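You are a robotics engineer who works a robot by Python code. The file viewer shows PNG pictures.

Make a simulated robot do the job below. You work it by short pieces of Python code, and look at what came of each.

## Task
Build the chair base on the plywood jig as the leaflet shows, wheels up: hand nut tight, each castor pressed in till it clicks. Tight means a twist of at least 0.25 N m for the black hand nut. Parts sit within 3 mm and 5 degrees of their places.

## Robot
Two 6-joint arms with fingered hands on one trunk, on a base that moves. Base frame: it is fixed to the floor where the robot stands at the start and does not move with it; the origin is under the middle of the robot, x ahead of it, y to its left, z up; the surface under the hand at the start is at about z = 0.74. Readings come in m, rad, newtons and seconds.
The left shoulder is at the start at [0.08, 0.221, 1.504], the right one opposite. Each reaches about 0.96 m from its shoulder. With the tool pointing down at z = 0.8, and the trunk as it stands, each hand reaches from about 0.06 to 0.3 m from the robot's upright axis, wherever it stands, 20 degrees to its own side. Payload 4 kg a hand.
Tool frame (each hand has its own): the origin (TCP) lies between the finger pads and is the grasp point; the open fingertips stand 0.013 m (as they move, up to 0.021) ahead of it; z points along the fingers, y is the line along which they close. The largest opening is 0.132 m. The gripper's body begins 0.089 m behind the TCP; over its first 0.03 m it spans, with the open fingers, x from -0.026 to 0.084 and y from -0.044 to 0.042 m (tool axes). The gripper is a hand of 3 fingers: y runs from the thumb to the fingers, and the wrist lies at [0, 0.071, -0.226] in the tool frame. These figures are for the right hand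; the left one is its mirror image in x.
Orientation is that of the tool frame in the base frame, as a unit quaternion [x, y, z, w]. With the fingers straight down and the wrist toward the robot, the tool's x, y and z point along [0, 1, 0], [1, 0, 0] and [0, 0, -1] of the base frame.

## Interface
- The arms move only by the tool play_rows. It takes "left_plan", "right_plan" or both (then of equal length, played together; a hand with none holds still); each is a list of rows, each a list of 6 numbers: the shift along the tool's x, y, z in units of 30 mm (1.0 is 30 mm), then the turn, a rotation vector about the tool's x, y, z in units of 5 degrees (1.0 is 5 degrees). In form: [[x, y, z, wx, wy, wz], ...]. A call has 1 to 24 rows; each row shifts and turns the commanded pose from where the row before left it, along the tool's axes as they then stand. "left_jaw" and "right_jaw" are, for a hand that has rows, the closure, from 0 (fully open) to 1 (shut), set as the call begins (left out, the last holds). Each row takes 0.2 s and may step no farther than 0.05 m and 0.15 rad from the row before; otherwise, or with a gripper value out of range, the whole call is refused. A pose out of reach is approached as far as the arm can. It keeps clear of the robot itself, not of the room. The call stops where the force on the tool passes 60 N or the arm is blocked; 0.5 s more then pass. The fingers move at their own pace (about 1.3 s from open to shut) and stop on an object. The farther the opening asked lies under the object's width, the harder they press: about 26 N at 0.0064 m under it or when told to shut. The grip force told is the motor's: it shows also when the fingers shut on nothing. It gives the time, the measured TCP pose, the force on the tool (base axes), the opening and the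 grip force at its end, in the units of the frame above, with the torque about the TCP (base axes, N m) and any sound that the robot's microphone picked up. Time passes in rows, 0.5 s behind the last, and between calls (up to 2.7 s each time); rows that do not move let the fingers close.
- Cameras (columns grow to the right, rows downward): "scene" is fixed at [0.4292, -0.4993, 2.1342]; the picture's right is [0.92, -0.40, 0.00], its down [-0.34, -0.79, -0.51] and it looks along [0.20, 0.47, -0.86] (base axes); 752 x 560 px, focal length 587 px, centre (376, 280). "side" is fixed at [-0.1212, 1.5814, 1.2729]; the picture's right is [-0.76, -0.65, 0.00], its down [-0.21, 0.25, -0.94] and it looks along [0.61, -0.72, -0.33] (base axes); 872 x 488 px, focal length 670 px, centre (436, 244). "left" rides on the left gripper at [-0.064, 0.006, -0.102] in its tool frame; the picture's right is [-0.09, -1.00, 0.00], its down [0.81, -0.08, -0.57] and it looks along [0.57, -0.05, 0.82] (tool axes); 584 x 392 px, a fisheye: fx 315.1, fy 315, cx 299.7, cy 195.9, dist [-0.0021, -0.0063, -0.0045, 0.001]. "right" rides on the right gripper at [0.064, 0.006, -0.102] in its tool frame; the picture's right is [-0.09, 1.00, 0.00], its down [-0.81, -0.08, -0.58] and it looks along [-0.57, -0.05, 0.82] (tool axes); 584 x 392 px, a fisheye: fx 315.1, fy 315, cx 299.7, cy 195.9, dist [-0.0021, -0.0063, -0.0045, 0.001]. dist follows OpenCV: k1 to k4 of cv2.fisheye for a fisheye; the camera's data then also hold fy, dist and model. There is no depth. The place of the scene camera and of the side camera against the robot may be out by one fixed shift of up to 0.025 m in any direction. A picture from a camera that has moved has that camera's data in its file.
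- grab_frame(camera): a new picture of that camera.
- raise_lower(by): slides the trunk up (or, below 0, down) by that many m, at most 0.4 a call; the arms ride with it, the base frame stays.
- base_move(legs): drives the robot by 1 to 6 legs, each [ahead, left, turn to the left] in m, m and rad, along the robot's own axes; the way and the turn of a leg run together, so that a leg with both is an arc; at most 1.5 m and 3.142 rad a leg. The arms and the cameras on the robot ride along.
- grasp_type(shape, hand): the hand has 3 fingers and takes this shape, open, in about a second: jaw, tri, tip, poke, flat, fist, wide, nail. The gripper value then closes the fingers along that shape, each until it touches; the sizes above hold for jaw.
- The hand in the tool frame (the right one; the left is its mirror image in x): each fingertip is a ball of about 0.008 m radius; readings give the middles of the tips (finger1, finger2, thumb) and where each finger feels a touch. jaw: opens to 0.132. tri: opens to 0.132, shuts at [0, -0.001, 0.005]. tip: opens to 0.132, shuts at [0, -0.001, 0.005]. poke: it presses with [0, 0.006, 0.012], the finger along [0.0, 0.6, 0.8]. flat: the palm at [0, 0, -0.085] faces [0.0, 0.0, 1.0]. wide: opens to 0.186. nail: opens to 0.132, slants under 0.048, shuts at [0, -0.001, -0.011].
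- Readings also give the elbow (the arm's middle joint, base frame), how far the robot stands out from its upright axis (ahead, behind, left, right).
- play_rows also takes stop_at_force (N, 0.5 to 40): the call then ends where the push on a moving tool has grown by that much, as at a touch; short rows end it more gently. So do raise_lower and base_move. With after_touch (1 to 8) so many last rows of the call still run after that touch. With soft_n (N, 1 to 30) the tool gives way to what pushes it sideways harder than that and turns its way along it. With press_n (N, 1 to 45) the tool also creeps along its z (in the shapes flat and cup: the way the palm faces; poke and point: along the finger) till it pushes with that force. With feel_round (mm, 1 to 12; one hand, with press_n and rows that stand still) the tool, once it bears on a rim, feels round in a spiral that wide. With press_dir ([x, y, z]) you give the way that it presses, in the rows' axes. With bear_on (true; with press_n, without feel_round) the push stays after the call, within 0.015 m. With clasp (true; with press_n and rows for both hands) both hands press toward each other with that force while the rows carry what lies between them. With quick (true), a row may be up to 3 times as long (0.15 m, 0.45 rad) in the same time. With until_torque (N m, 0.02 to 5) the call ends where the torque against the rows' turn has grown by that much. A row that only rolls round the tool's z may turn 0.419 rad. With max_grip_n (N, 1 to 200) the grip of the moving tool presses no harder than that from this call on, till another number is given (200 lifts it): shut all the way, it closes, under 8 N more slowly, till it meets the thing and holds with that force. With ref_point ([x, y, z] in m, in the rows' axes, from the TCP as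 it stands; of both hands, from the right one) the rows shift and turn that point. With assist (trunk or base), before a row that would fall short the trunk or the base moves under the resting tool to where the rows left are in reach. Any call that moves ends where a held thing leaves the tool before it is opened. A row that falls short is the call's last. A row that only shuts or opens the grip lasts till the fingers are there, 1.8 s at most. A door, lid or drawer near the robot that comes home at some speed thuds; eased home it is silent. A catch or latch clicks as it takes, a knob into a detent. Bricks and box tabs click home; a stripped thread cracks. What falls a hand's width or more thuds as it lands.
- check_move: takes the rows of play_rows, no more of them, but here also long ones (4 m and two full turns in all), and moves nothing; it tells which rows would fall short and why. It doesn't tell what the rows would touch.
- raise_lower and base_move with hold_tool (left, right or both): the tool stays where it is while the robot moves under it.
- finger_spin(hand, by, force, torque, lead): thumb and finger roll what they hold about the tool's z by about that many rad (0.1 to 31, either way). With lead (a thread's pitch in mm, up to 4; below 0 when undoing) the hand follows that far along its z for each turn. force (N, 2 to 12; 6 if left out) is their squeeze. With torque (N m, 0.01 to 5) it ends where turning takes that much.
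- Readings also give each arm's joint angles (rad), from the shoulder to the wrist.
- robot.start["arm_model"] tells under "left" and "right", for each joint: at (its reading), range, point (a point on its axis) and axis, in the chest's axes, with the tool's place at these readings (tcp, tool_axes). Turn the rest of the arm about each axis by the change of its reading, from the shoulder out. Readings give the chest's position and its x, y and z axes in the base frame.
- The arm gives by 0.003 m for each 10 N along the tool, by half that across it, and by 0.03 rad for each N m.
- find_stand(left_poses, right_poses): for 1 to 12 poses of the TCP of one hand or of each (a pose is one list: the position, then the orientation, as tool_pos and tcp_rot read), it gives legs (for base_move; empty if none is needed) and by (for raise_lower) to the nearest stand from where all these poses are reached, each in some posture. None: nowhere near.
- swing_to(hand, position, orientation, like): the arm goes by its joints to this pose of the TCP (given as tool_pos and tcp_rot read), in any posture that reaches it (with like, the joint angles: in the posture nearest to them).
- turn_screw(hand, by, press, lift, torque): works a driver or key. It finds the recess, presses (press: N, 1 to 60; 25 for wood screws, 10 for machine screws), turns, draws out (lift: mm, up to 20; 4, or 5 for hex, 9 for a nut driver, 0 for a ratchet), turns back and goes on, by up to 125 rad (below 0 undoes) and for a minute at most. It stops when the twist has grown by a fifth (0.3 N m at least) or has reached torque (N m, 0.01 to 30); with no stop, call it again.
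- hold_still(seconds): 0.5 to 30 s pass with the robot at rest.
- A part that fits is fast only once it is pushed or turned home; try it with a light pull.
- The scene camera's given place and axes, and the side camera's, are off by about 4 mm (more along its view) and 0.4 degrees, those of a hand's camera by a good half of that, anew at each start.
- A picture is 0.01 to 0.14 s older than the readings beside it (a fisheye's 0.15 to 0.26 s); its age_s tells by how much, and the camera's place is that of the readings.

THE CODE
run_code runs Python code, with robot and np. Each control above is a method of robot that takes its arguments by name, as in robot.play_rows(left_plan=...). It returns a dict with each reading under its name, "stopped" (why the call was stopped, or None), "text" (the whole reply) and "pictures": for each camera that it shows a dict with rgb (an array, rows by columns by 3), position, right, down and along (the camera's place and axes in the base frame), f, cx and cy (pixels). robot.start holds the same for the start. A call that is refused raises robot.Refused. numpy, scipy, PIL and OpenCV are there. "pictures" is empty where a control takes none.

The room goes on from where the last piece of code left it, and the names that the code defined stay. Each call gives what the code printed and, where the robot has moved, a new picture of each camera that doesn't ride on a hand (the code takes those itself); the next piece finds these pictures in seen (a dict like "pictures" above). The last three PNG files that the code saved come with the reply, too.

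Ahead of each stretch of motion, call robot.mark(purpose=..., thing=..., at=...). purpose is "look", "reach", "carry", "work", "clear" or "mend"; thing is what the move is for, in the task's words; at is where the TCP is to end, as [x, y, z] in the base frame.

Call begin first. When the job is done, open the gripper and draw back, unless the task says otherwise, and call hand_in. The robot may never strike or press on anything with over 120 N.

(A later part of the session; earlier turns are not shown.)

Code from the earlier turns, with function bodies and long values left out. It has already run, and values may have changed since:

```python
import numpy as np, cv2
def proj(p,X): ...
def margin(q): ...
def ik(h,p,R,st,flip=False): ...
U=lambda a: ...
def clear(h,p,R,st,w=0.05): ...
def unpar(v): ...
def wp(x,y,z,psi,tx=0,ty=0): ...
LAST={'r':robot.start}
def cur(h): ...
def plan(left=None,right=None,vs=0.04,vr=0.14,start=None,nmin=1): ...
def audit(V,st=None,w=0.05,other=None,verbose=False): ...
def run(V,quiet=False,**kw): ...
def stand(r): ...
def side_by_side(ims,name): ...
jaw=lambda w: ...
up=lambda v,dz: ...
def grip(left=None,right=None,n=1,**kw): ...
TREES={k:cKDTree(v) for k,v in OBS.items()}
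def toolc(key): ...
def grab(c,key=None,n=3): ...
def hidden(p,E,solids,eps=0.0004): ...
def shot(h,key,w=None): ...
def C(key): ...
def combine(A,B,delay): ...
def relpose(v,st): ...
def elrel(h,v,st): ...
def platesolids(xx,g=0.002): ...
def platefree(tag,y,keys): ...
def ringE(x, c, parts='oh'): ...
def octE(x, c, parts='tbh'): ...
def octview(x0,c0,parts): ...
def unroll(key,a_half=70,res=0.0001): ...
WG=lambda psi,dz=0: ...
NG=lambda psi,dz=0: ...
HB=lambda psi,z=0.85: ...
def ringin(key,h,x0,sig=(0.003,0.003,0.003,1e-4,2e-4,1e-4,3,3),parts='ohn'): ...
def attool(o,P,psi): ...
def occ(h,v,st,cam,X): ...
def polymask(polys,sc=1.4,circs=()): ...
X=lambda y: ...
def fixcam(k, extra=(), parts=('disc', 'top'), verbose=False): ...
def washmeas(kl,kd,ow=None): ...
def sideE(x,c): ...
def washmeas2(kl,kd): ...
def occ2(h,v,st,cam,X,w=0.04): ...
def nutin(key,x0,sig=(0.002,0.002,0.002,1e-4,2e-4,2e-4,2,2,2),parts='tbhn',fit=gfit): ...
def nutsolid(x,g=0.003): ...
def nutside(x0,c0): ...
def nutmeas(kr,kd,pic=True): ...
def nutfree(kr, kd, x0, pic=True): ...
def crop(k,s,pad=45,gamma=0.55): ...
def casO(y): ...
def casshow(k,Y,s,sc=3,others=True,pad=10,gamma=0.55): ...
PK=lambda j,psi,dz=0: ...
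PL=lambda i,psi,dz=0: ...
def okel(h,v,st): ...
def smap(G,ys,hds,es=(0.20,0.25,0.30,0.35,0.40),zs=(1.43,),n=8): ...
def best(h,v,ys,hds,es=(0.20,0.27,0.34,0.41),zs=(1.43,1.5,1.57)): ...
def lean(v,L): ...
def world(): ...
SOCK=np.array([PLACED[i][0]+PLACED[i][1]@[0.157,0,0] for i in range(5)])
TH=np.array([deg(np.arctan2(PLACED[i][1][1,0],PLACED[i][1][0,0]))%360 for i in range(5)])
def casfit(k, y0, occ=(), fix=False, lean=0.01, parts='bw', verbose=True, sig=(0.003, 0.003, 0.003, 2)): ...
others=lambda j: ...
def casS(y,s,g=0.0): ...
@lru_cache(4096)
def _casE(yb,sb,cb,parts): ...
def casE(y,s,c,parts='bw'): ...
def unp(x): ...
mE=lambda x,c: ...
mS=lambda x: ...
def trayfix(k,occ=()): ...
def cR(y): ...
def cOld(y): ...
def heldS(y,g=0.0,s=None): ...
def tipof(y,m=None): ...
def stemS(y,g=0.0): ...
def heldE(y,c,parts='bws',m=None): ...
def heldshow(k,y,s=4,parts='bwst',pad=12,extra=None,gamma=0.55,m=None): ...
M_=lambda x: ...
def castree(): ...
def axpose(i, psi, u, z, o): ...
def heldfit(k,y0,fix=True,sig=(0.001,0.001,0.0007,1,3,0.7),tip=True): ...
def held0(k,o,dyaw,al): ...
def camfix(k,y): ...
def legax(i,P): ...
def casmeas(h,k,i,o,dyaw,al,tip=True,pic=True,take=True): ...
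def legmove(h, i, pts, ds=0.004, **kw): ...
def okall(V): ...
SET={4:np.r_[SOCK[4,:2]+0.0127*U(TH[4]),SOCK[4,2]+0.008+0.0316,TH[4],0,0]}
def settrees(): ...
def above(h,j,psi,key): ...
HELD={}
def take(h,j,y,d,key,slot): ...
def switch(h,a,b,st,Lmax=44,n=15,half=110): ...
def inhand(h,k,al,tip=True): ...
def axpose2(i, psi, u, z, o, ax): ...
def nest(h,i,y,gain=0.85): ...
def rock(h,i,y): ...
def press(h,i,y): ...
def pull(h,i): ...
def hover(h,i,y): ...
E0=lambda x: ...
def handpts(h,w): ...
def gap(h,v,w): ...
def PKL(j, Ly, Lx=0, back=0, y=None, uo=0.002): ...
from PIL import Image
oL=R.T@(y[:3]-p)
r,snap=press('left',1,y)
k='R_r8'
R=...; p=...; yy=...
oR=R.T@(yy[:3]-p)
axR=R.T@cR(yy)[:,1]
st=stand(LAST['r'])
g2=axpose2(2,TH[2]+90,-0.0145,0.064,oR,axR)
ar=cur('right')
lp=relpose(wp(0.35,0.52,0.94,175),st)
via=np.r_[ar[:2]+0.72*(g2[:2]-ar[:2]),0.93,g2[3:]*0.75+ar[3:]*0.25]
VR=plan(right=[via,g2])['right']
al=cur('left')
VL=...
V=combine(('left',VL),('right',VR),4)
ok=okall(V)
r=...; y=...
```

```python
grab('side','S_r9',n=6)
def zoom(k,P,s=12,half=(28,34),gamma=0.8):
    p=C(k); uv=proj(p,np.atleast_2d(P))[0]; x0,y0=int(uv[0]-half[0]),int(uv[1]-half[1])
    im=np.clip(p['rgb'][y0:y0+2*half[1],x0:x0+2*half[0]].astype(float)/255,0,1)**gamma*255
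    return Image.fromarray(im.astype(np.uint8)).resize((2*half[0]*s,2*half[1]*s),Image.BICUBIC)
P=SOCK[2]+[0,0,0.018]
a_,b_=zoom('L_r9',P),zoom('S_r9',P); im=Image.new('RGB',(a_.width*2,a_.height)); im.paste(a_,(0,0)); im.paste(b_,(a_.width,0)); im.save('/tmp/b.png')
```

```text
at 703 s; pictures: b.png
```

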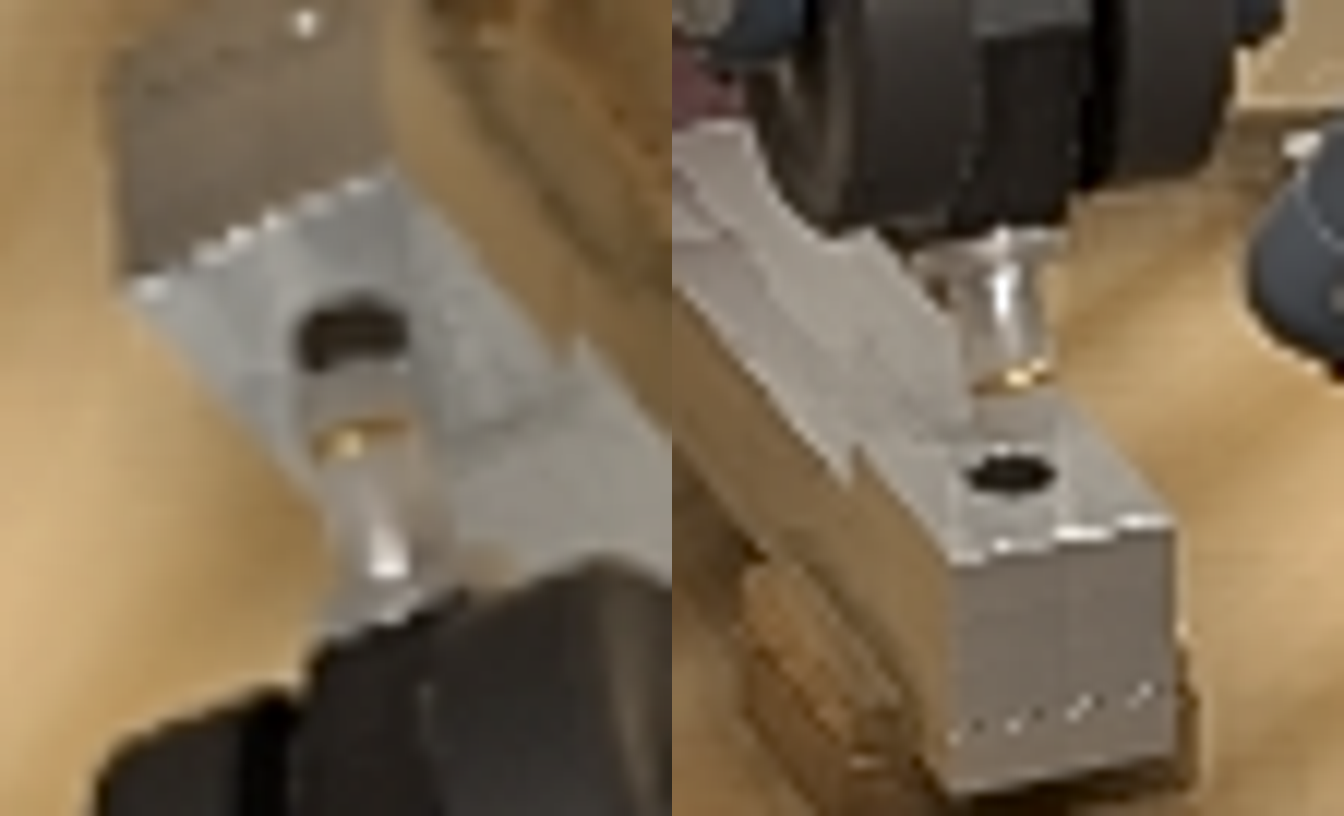

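```python
def tipview(k,y,i,holepx=None,s=12,half=(24,30)):
    p=C(k); P=SOCK[i]+[0,0,0.018]; uv=proj(p,np.atleast_2d(P))[0]; x0,y0=int(uv[0]-half[0]),int(uv[1]-half[1])
    im=np.array(zoom(k,P,s,half)); t=np.linspace(0,2*np.pi,20,endpoint=False); H=SOCK[i]+[0,0,0.008]
    ring=H+0.006*np.c_[np.cos(t),np.sin(t),0*t]; E=heldE(y,p['position'],'st')[:,:3]
    sh=np.zeros(2) if holepx is None else np.array(holepx)-proj(p,H[None])[0]
    for Q,c in ((ring,(0,255,0)),(E,(255,0,0))):
        for a,b in (proj(p,Q)+sh-[x0,y0])*s-0.5: cv2.circle(im,(int(round(a*16)),int(round(b*16))),24,c,-1,cv2.LINE_AA,4)
    return im,sh
def px0(k,P,half=(28,34)):
    uv=proj(C(k),np.atleast_2d(P))[0]; return np.array([int(uv[0]-half[0]),int(uv[1]-half[1])])
hL=px0('L_r9',P)+np.array([353,338])/12; hS=px0('S_r9',P)+np.array([1011-672,474])/12
iL,sL=tipview('L_r9',y,2,hL); iS,sS=tipview('S_r9',y,2,hS); print(sL,sS)
side_by_side([iL,iS],'/tmp/b.png')
for k in ('L_r9','S_r9'):
    H=SOCK[2]+[0,0,0.008]; print(k,'px per mm u,v,z',[((proj(C(k),(H+1e-3*d)[None])-proj(C(k),H[None]))[0]*12).round(1) for d in (np.r_[U(TH[2]),0],np.r_[U(TH[2]+90),0],np.array([0,0,1.]))])
```

```text
[1.2503 0.1268] [-0.4156 -1.0479]
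L_r9 px per mm u,v,z [array([-5.3, -5.8]), array([-9.1,  4.1]), array([0.8, 7.7])]
S_r9 px per mm u,v,z [array([3. , 3.5]), array([ 7.4, -1.4]), array([ 0. , -7.2])]
at 703 s; pictures: b.png
```

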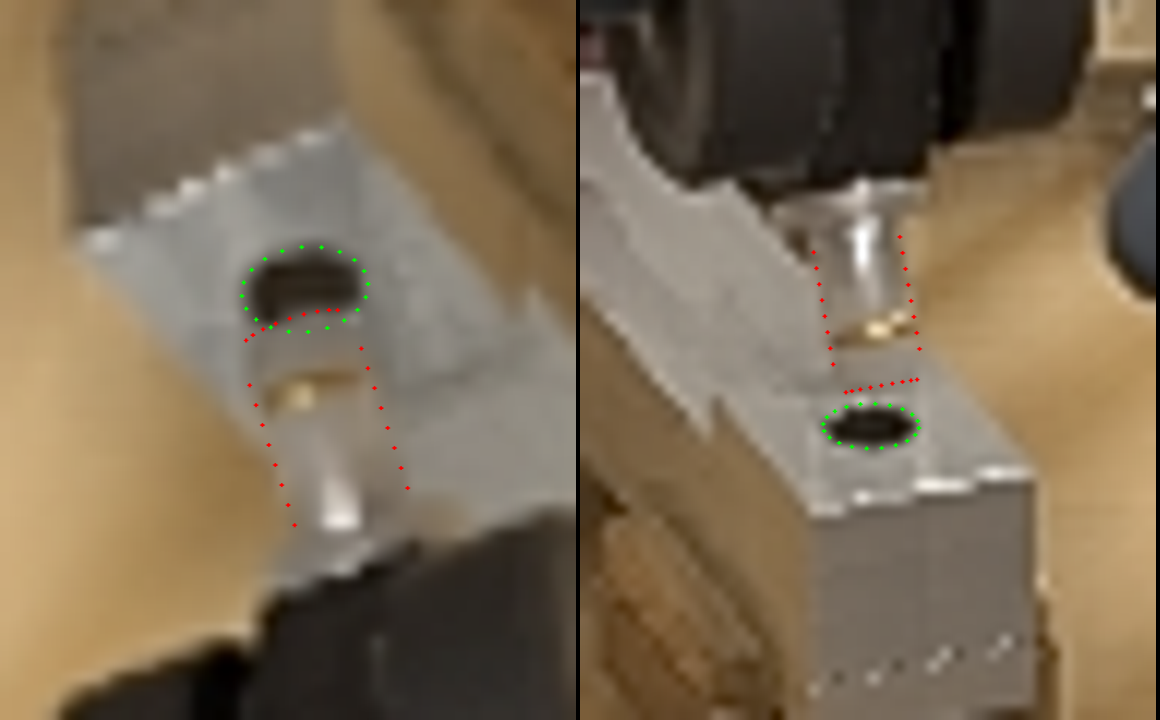

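```python
r=nest('right',2,y,gain=0.85)
y=casmeas('right','R_s0',2,oR,-90,29,tip=False); shot('left','L_s0'); grab('side','S_s0',n=6)
iL,_=tipview('L_s0',y,2,proj(C('L_s0'),(SOCK[2]+[0,0,0.008])[None])[0]+sL); iS,_=tipview('S_s0',y,2,hS); side_by_side([iL,iS],'/tmp/b.png')
```

```text
right [  0.4877   0.9085   0.8593 243.4008   0.1906   0.3083] F [-0.3, 0.1, -1.3] T [0.0, -0.03, -0.06] w 0.0452 g 25.6
  stand [0.2844 0.4494 0.5049 1.4306] t 705.0 ["right joints allow a turn about the tool's z of: [1.222, -0.349]", 'right_touch: [[0.0124, 0.0253, 0.0044], [-0.0114, 0.025, 0.0056], [-0.0003, -0.0251, 0.004]]']
multi [0. 0. 0. 0. 0. 0.] sd [3. 3. 3.] {'R_s0': [0.1, -1.7, -1.0]} [('R_s0', 0, 46, 0.26)]
axle (u,v,z mm) [-15.    0.2  52. ] tip [ 0.4 -0.2 -0.1] swing 30.0 roll -0.5 yaw-leg 0.3 axle in tool [-0.0024 -0.0003  0.0078]
at 705 s; pictures: scene, side, a.png, b.png
```

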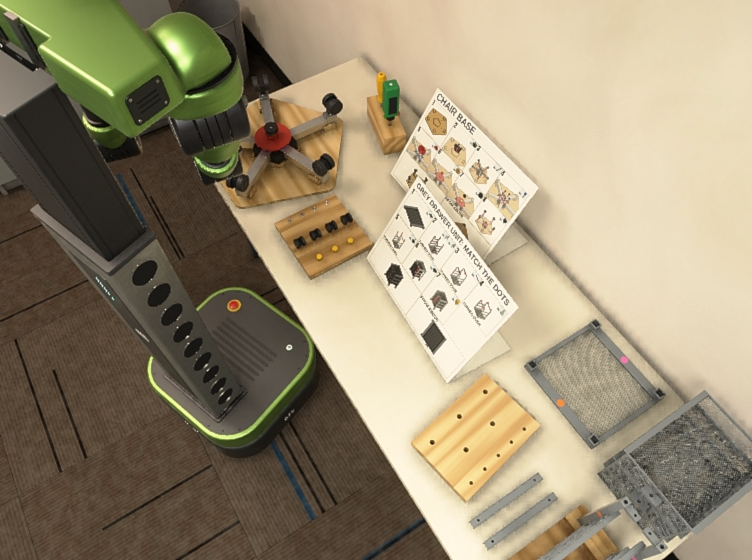

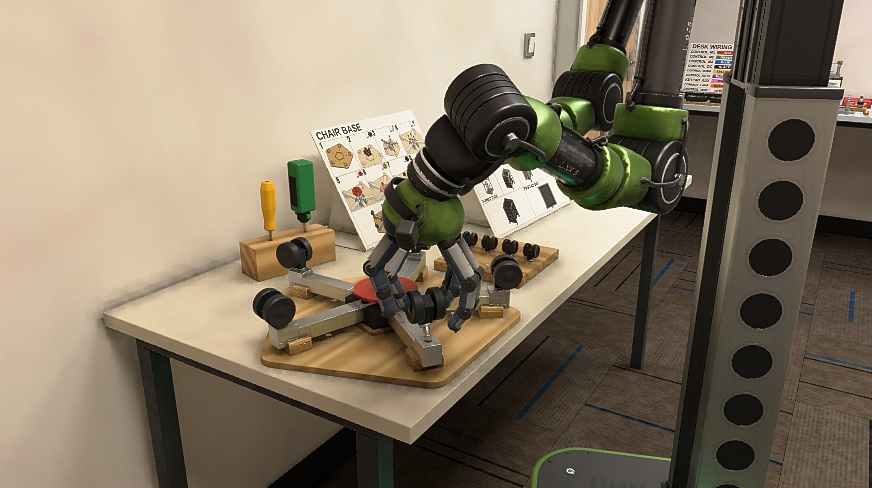

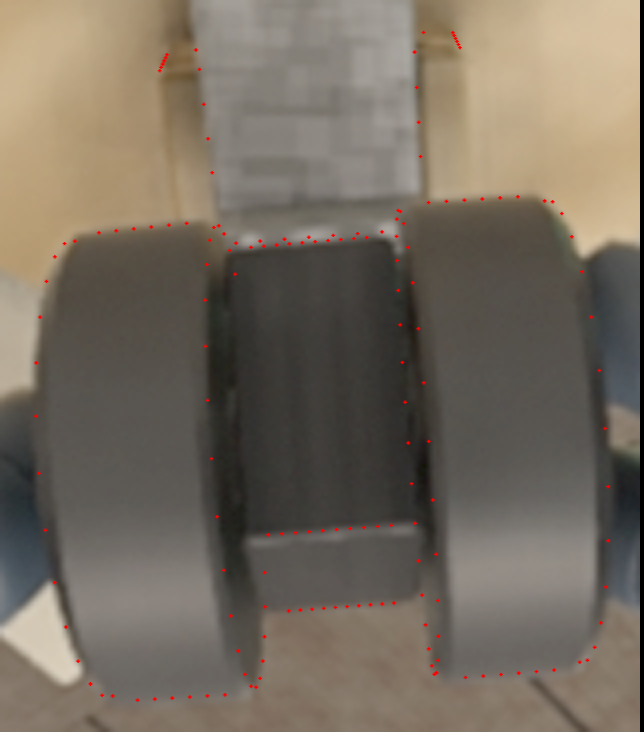

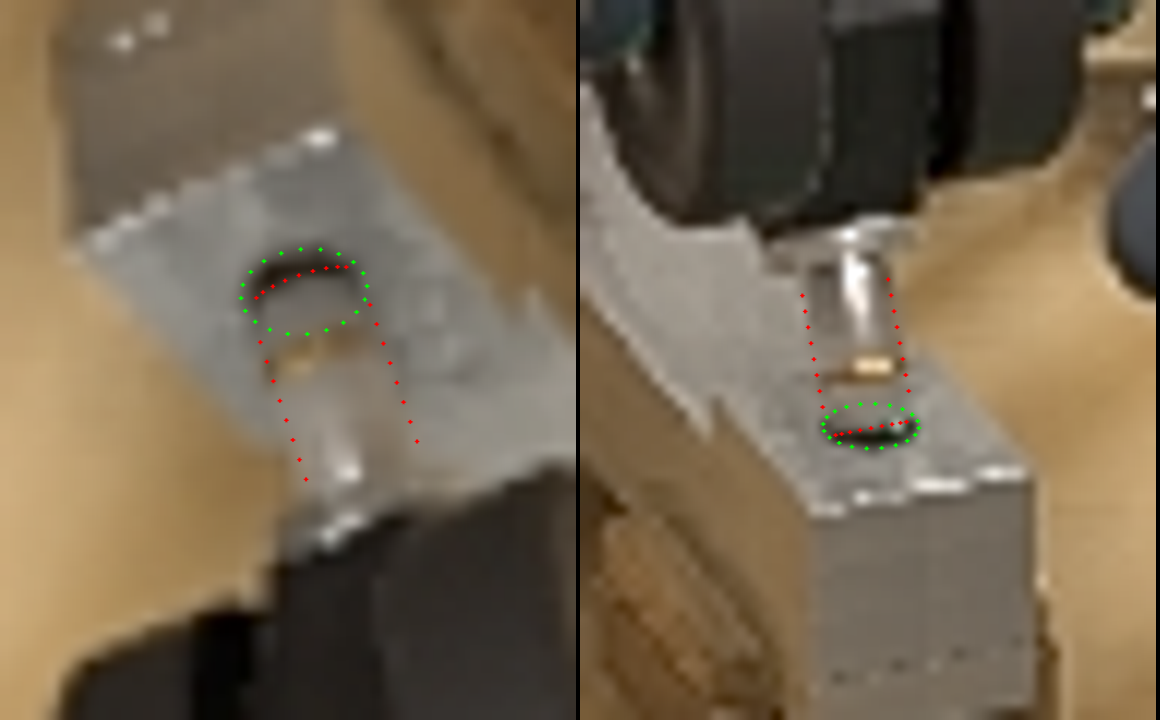

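```python
A=legax(2,y[:3])*1e3; Pp=[[A[0]+0.8,0.1,49.9],[A[0]+3.5,0.1,49.7],[0.3,0,49.7],[6.4,0,49.0],[12.3,0,46.2]]
robot.mark(purpose='work',thing='castor',at=[float(x) for x in PL(2,0)[:3]])
r=legmove('right',2,[np.array(q)-A for q in Pp],ds=0.0033,stop_at_force=10)
y=casmeas('right','R_s1',2,oR,-90,0.5,tip=False); shot('left','L_s1'); grab('side','S_s1',n=6)
iL,_=tipview('L_s1',y,2,proj(C('L_s1'),(SOCK[2]+[0,0,0.008])[None])[0]+sL); iS,_=tipview('S_s1',y,2,hS); side_by_side([iL,iS],'/tmp/b.png')
```

```text
right [  0.4609   0.9206   0.8516 243.4008   0.1906   0.3083] F [0.3, 0.3, -2.3] T [0.01, -0.02, -0.03] w 0.0452 g 25.5
  stand [0.2843 0.4495 0.5049 1.4306] t 707.5 ["right joints allow a turn about the tool's z of: [1.047, -0.349]", 'right_touch: [[0.0116, 0.0253, 0.0048], [-0.0122, 0.0251, 0.0051], [-0.0002, -0.0248, 0.0033]]']
multi [0. 0. 0. 0. 0. 0.] sd [3. 3. 3.] {'R_s1': [0.2, -0.9, -1.3]} [('R_s1', 0, 42, 0.29)]
axle (u,v,z mm) [13.2  0.8 44.7] tip [-1.2  0.5 -7.7] swing -1.8 roll -0.2 yaw-leg 0.4 axle in tool [-0.0025 -0.0002  0.0076]
at 707 s; pictures: scene, side, a.png, b.png
```

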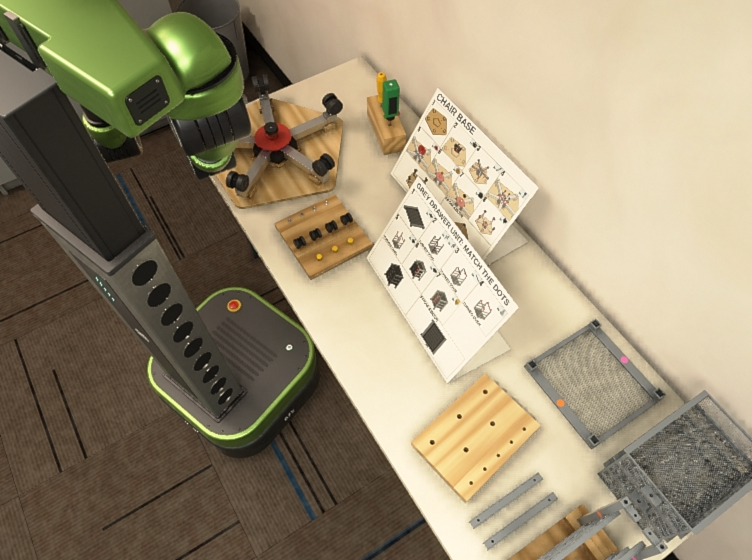

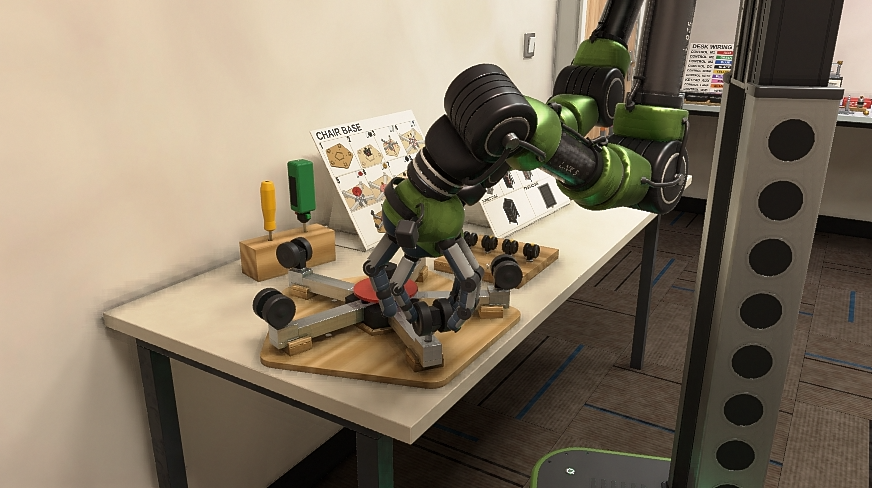

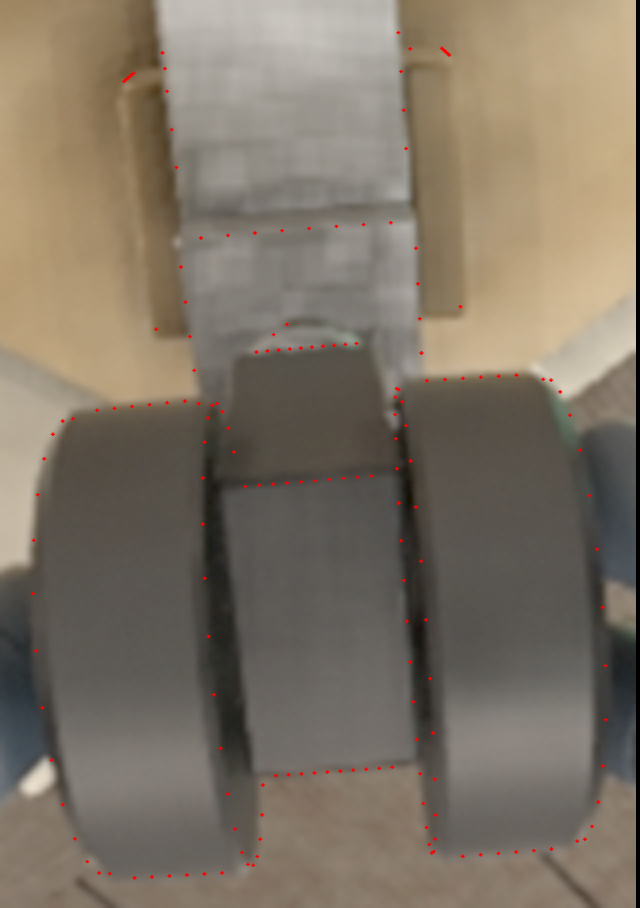

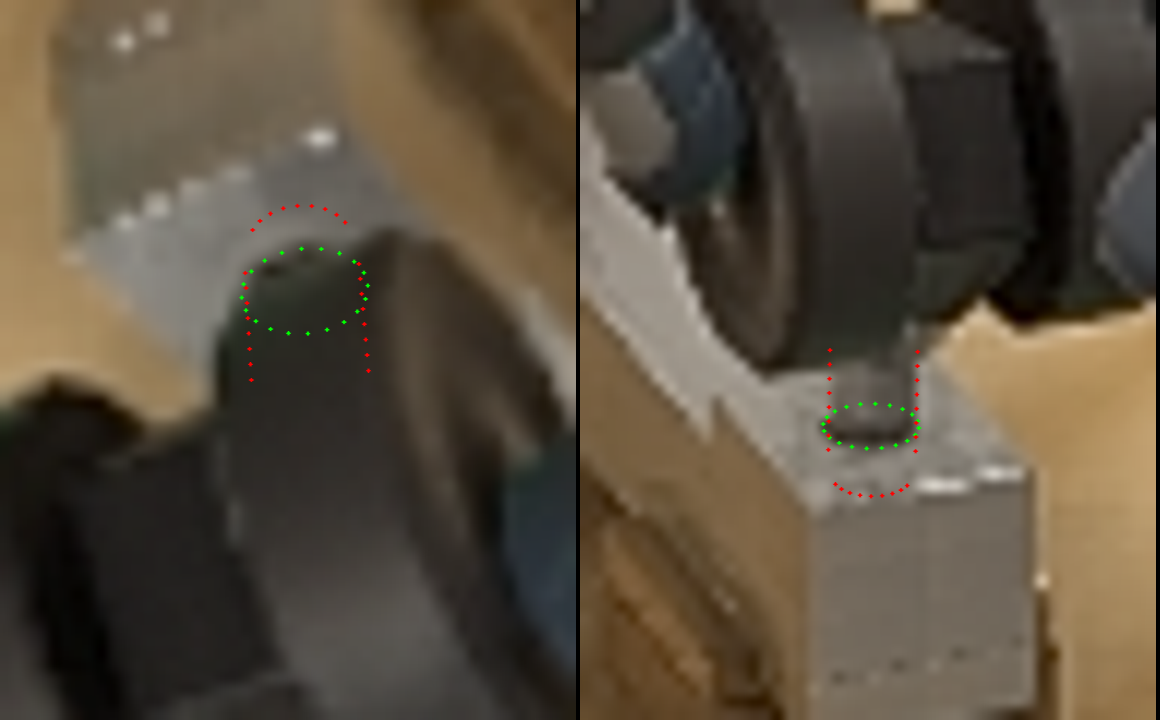

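```python
r,snap=press('right',2,y)
y=casmeas('right','R_s2',2,oR,-90,0.2,tip=False)
if snap:
    r=pull('right',2); y=casmeas('right','R_s3',2,oR,-90,0.2,tip=False)
```

```text
right [  0.4641   0.9199   0.8379 243.4008   0.0527   0.2231] F [-0.3, -3.5, 7.8] T [-0.1, 0.1, -0.05] w 0.0457 g 25.7
  stand [0.2845 0.4468 0.5048 1.4304] t 709.4 ["right joints allow a turn about the tool's z of: [0.873, -0.349]", 'heard: snap', 'right_touch: [[0.0119, 0.0255, 0.0051], [-0.0121, 0.0247, 0.0049], [-0.0006, -0.0249, 0.003]]']
heard ['heard: snap']
multi [0. 0. 0. 0. 0. 0.] sd [3. 3. 3.] {'R_s2': [-0.9, -0.1, -1.2]} [('R_s2', 0, 39, 0.25)]
axle (u,v,z mm) [12.8  0.  31.4] tip [ -1.3   0.  -21. ] swing -1.5 roll 0.1 yaw-leg 0.4 axle in tool [-0.0025 -0.0001  0.0075]
right [  0.4649   0.9199   0.8409 243.5124   0.1116  -0.0263] F [-1.7, 0.0, -3.5] T [-0.08, 0.06, 0.0] w 0.0457 g 25.5
  stand [0.2846 0.4494 0.5051 1.4316] t 710.7 ["right joints allow a turn about the tool's z of: [0.873, -0.349]", 'right_touch: [[0.0114, 0.025, 0.0049], [-0.0117, 0.0256, 0.005], [0.0, -0.0251, 0.0034]]']
pull 3.5 N, hand rose 3.0 mm
multi [0. 0. 0. 0. 0. 0.] sd [3. 3. 3.] {'R_s3': [-1.0, -0.8, -4.4]} [('R_s3', 0, 32, 0.21)]
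axle (u,v,z mm) [12.5  0.4 30.9] tip [ -1.1   0.4 -21.7] swing -1.0 roll 0.0 yaw-leg 0.4 axle in tool [-0.0027 -0.0002  0.0077]
at 711 s; pictures: scene, side, a.png
```

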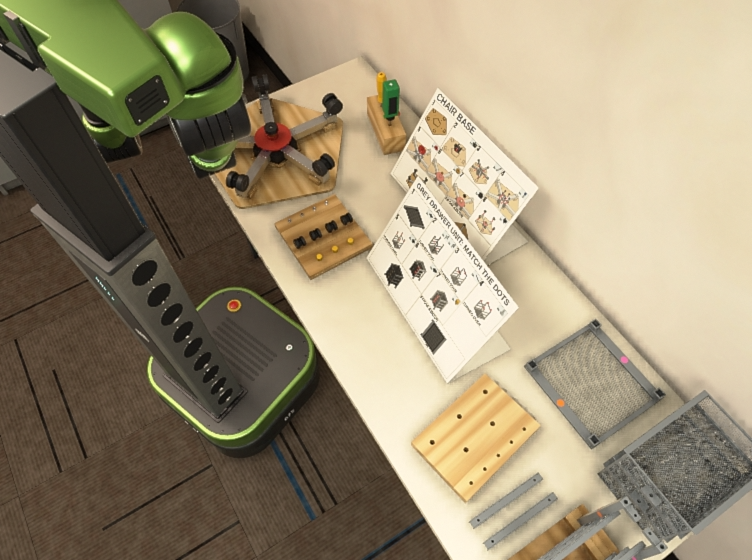

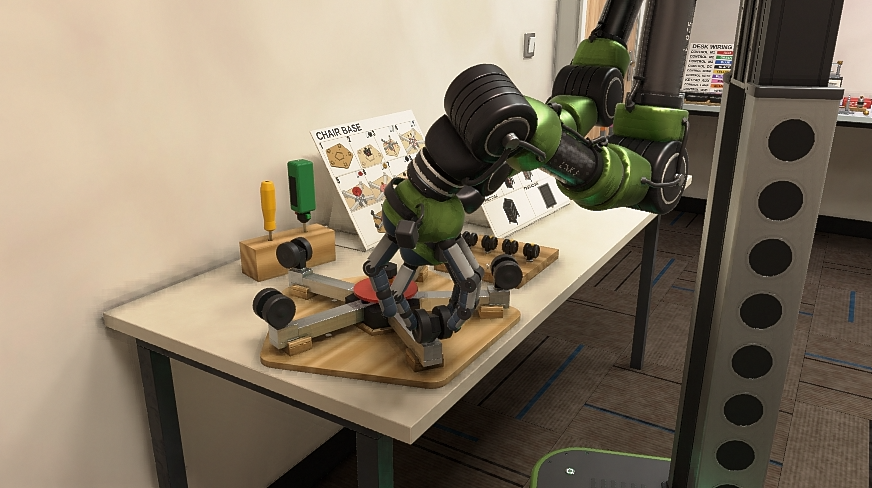

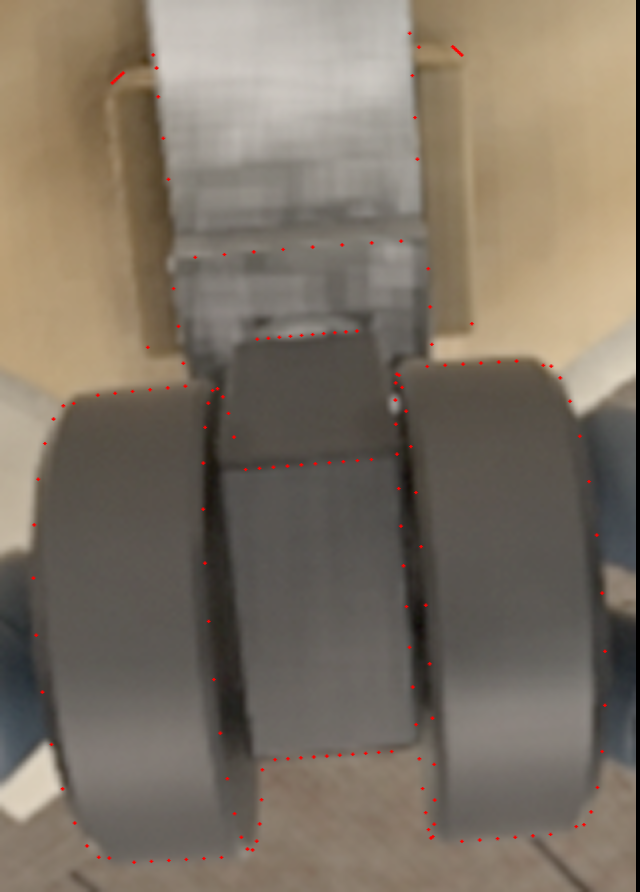

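```python
shot('left','L_s3'); grab('side','S_s3',n=6)
ys=np.r_[SOCK[2,:2]+0.0127*U(TH[2]),SOCK[2,2]+0.008+0.0316,TH[2]+0.4,0,0]
def seatview(k,y,sh,s=10,half=(34,36)):
    p=C(k); P=y[:3]-[0,0,0.012]; uv=proj(p,np.atleast_2d(P))[0]; x0,y0=int(uv[0]-half[0]),int(uv[1]-half[1]); im=np.array(zoom(k,P,s,half,0.6))
    E=heldE(y,p['position'],'bw'); E=E[~hidden(p,E,heldS(y,-0.0005))][:,:3]
    for a,b in (proj(p,E)+sh-[x0,y0])*s-0.5: cv2.circle(im,(int(round(a*16)),int(round(b*16))),24,(255,0,0),-1,cv2.LINE_AA,4)
    return im
side_by_side([seatview('L_s3',ys,sL),seatview('S_s3',ys,sS)],'/tmp/b.png')
a_=C('R_s2')['rgb'].astype(float); b_=C('R_s3')['rgb'].astype(float)
Image.fromarray(np.hstack([a_,b_]).astype(np.uint8)).resize((1752,588)).save('/tmp/a.png')
```

```text
at 711 s; pictures: b.png, a.png
```

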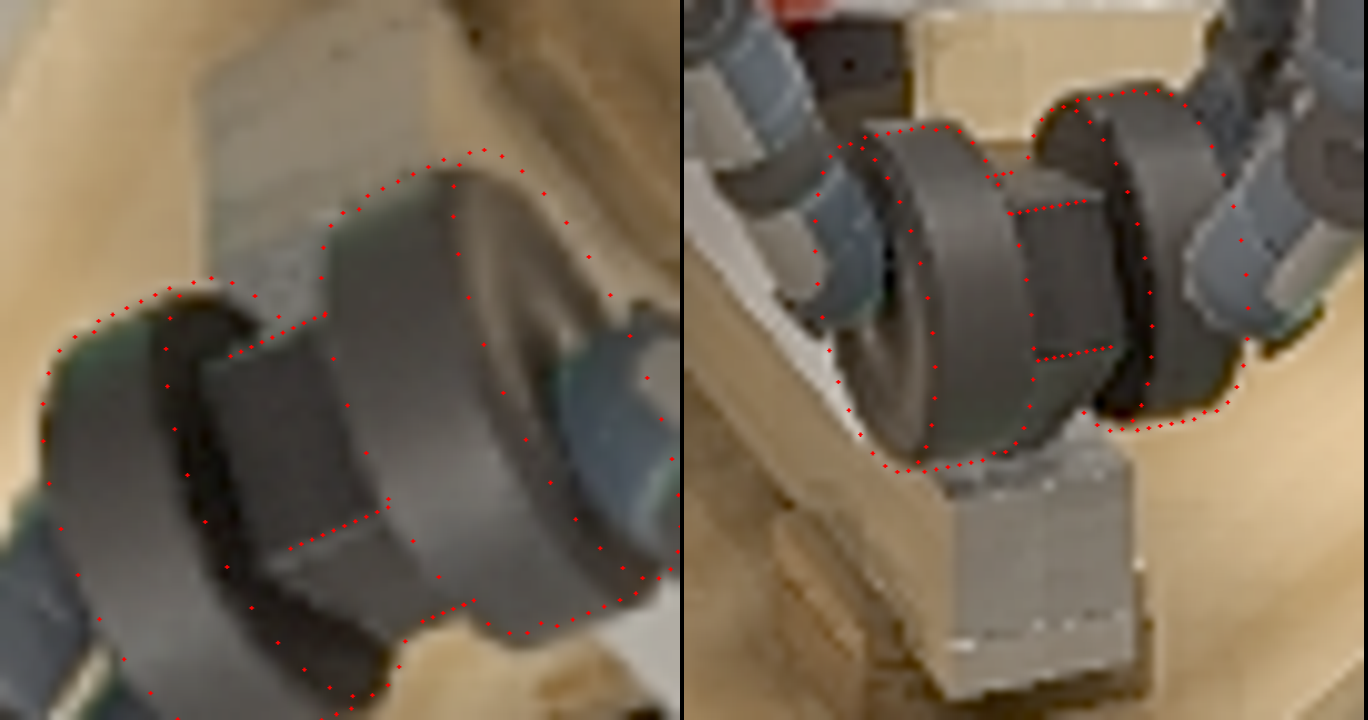

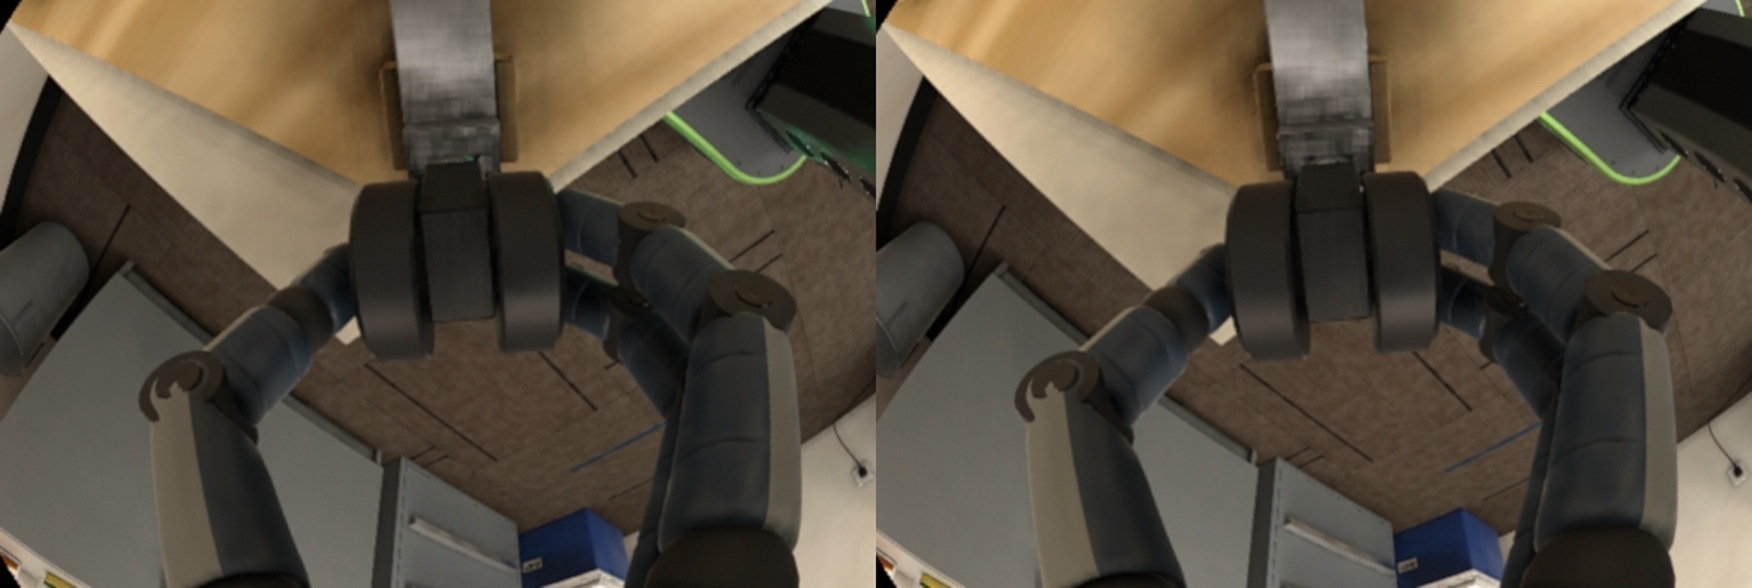

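```python
SET[2]=ys; settrees(); st=stand(LAST['r']); ar=cur('right')
for o_ in [(0.33,-0.05,1.0,185),(0.36,-0.05,0.98,185),(0.34,-0.1,0.97,180),(0.36,-0.1,1.0,175),(0.3,0.0,0.96,195),(0.33,-0.15,0.96,170)]:
    v=relpose(wp(*o_),st); s=ik('right',*unpar(v),st); print(o_,v.round(3),margin(s[0]).round(2) if s else None,clear('right',*unpar(v),st,0.064), elrel('right',v,st)[0].round(2))
```

```text
(0.33, -0.05, 1.0, 185) [  0.598   0.565   1.    213.941   0.      0.   ] [1.13 0.91 0.11 2.46 0.39 0.37] (np.float64(0.16331174994033854), 'set') [ 0.04 -0.26  1.05]
(0.36, -0.05, 0.98, 185) [  0.624   0.58    0.98  213.941   0.      0.   ] [1.2  0.94 0.21 2.5  0.47 0.33] (np.float64(0.1303601919650217), 'set') [ 0.05 -0.24  1.05]
(0.34, -0.1, 0.97, 180) [  0.631   0.526   0.97  208.941   0.      0.   ] [1.3  0.81 0.13 2.51 0.53 0.35] (np.float64(0.1371005162114525), 'set') [ 0.   -0.27  1.06]
(0.36, -0.1, 1.0, 175) [  0.648   0.536   1.    203.941   0.      0.   ] [1.32 0.91 0.11 2.47 0.39 0.35] (np.float64(0.152248248041236), 'set') [ 0.04 -0.25  1.05]
(0.3, 0.0, 0.96, 195) [  0.547   0.595   0.96  223.941   0.      0.   ] [0.94 0.88 0.21 2.45 0.51 0.43] (np.float64(0.111927846872366), 'set') [ 0.04 -0.27  1.05]
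(0.33, -0.15, 0.96, 170) [  0.646   0.478   0.96  198.941   0.      0.   ] [1.44 0.71 0.1  2.48 0.57 0.4 ] (np.float64(0.15728976049120147), 'set') [-0.03 -0.27  1.07]
at 711 s; pictures: none, as the robot has not moved
```

```python
rp=relpose(wp(0.37,-0.08,0.97,182),st)
def backpath():
    ar=cur('right'); return plan(right=[up(ar,0.028),up(ar,0.057)+[0.002,-0.003,0,0,0,0],np.r_[0.62*ar[:2]+0.38*rp[:2],0.945,0.62*ar[3]+0.38*rp[3],0,0],rp])
V=backpath(); audit(V,w=0.064); ok=okall(V); print(ok); print(V['right'].round(3))
if ok[0]:
    robot.mark(purpose='clear',thing='castor',at=[float(x) for x in rp[:3]])
    r=grip(right=jaw(0.064))
    if r['right_gripper_width']>0.06:
        r=run(backpath())
        shot('left','L_s4'); shot('right','R_s4')
        Image.fromarray(np.hstack([C('L_s4')['rgb'],C('R_s4')['rgb']]).astype(np.uint8)).resize((1752,588)).save('/tmp/b.png')
```

```text
right: 14 rows, joint margin 0.21 (row 14, joint 2), max step 0.17, clear 0.006 set (row 0), end q [-0.56 -0.24  2.36 -0.33 -1.49 -2.69]
   arm gap 0.057 (row 0)
(True, 'every row is in reach')
[[  0.465   0.92    0.841 243.512   0.112  -0.026]
 [  0.465   0.92    0.854 243.512   0.112  -0.026]
 [  0.465   0.919   0.883 243.512   0.112  -0.026]
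 [  0.475   0.902   0.914 242.439   0.098  -0.023]
 [  0.491   0.87    0.927 239.443   0.062  -0.015]
 [  0.508   0.836   0.935 236.19    0.029  -0.007]
 [  0.525   0.802   0.942 232.918   0.005  -0.001]
 [  0.542   0.768   0.948 229.77    0.      0.   ]
 [  0.559   0.733   0.953 226.669   0.      0.   ]
 [  0.576   0.699   0.959 223.575   0.      0.   ]
 [  0.593   0.665   0.963 220.484   0.      0.   ]
 [  0.611   0.631   0.967 217.399   0.      0.   ]
 [  0.628   0.596   0.969 214.319   0.      0.   ]
 [  0.641   0.57    0.97  212.014   0.      0.   ]
 [  0.647   0.558   0.97  210.941   0.      0.   ]]
right [  0.4661   0.9196   0.8412 243.4008   0.1643   0.1967] F [-0.6, 0.2, 0.6] T [-0.02, -0.02, 0.03] w 0.0632 g 0.1
  stand [0.2848 0.4489 0.5048 1.4317] t 711.9 ["right joints allow a turn about the tool's z of: [0.873, -0.349]"]
  tips [[0.0126, 0.0407, 0.0043], [-0.0124, 0.0398, 0.0049], [-0.0001, -0.0408, 0.0038]]
right [  0.6448   0.5588   0.9715 210.9224  -0.0565  -0.0997] F [0.0, -0.6, 0.4] T [0.01, 0.01, -0.01] w 0.0635 g 0.1
  stand [0.2842 0.4472 0.5049 1.4306] t 715.3 ["right joints allow a turn about the tool's z of: [0.873, -0.175]"]
at 715 s; pictures: scene, side, b.png
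```

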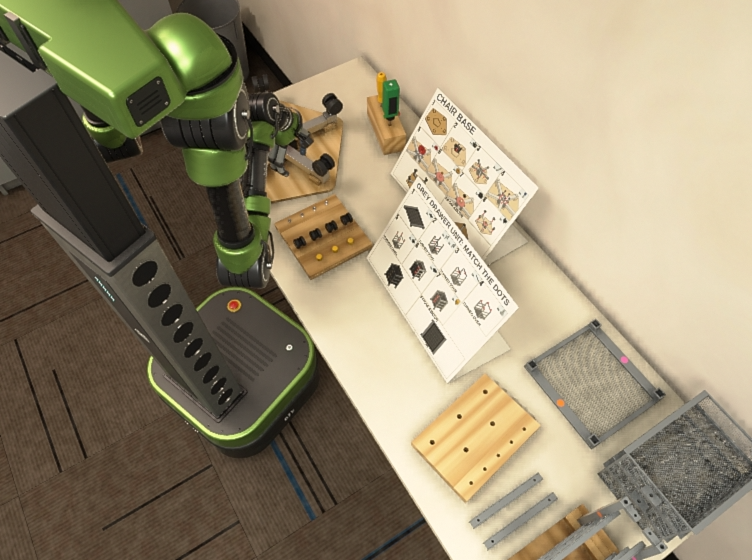

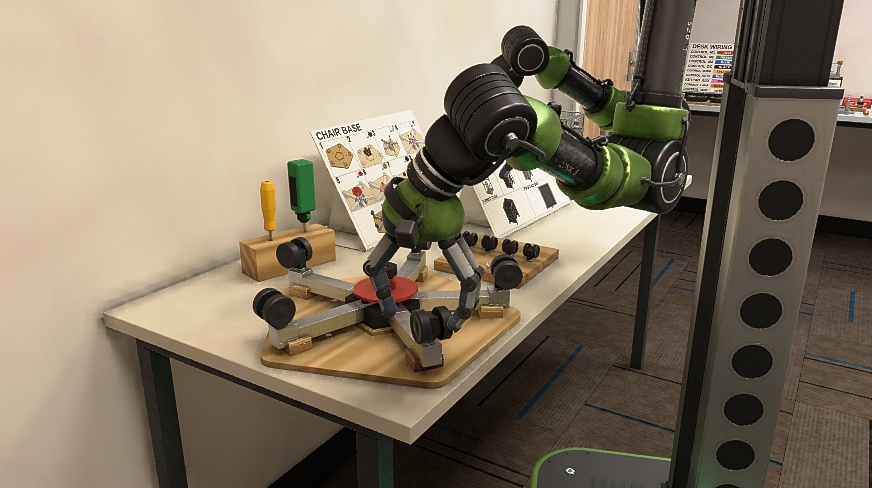

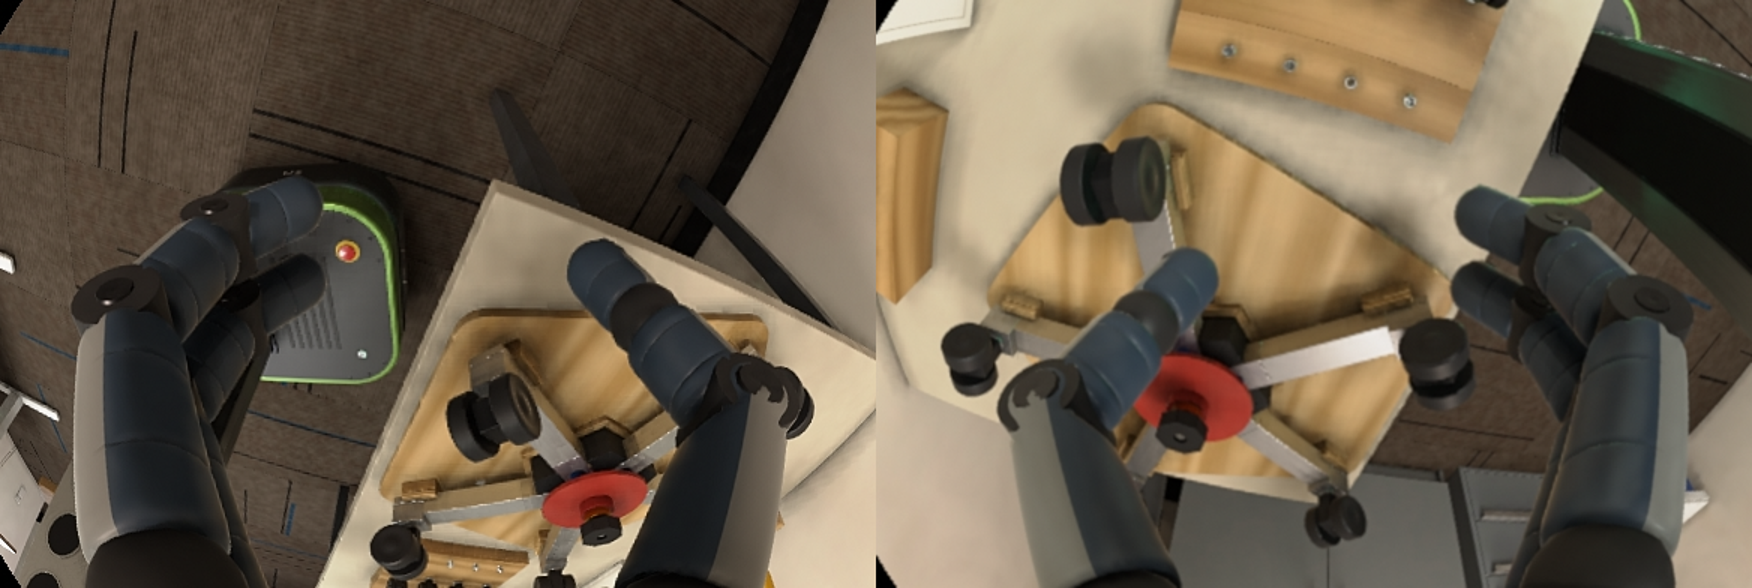

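```python
grab('side','S_s5',n=6); grab('scene','C_s5',n=6)
ims=[]
for i in range(5):
    yi=np.r_[SOCK[i,:2]+0.0127*U(TH[i]),SOCK[i,2]+0.008+0.0316,SET[i][3],0,0]; ims.append(seatview('S_s5',yi,sS,s=5,half=(30,34)))
side_by_side(ims,'/tmp/a.png')
s0=robot.start['pictures']; A0=s0['scene']['rgb']; A1=C('C_s5')['rgb'].astype(np.uint8)
Image.fromarray(np.hstack([A0,A1])).save('/tmp/b.png')
# the leaflet, enlarged
Image.fromarray(A1[80:270,385:545]).resize((960,1140),Image.BICUBIC).save('/tmp/c.png')
print({i:(legax(i,SET[i][:3])*1e3).round(1) for i in SET})
```

```text
{4: array([12.7, -0. , 31.6]), 0: array([12.7, -0. , 31.6]), 3: array([12.7,  0. , 31.6]), 1: array([12.2, -0.1, 32.1]), 2: array([12.7, -0. , 31.6])}
at 715 s; pictures: a.png, b.png, c.png
```

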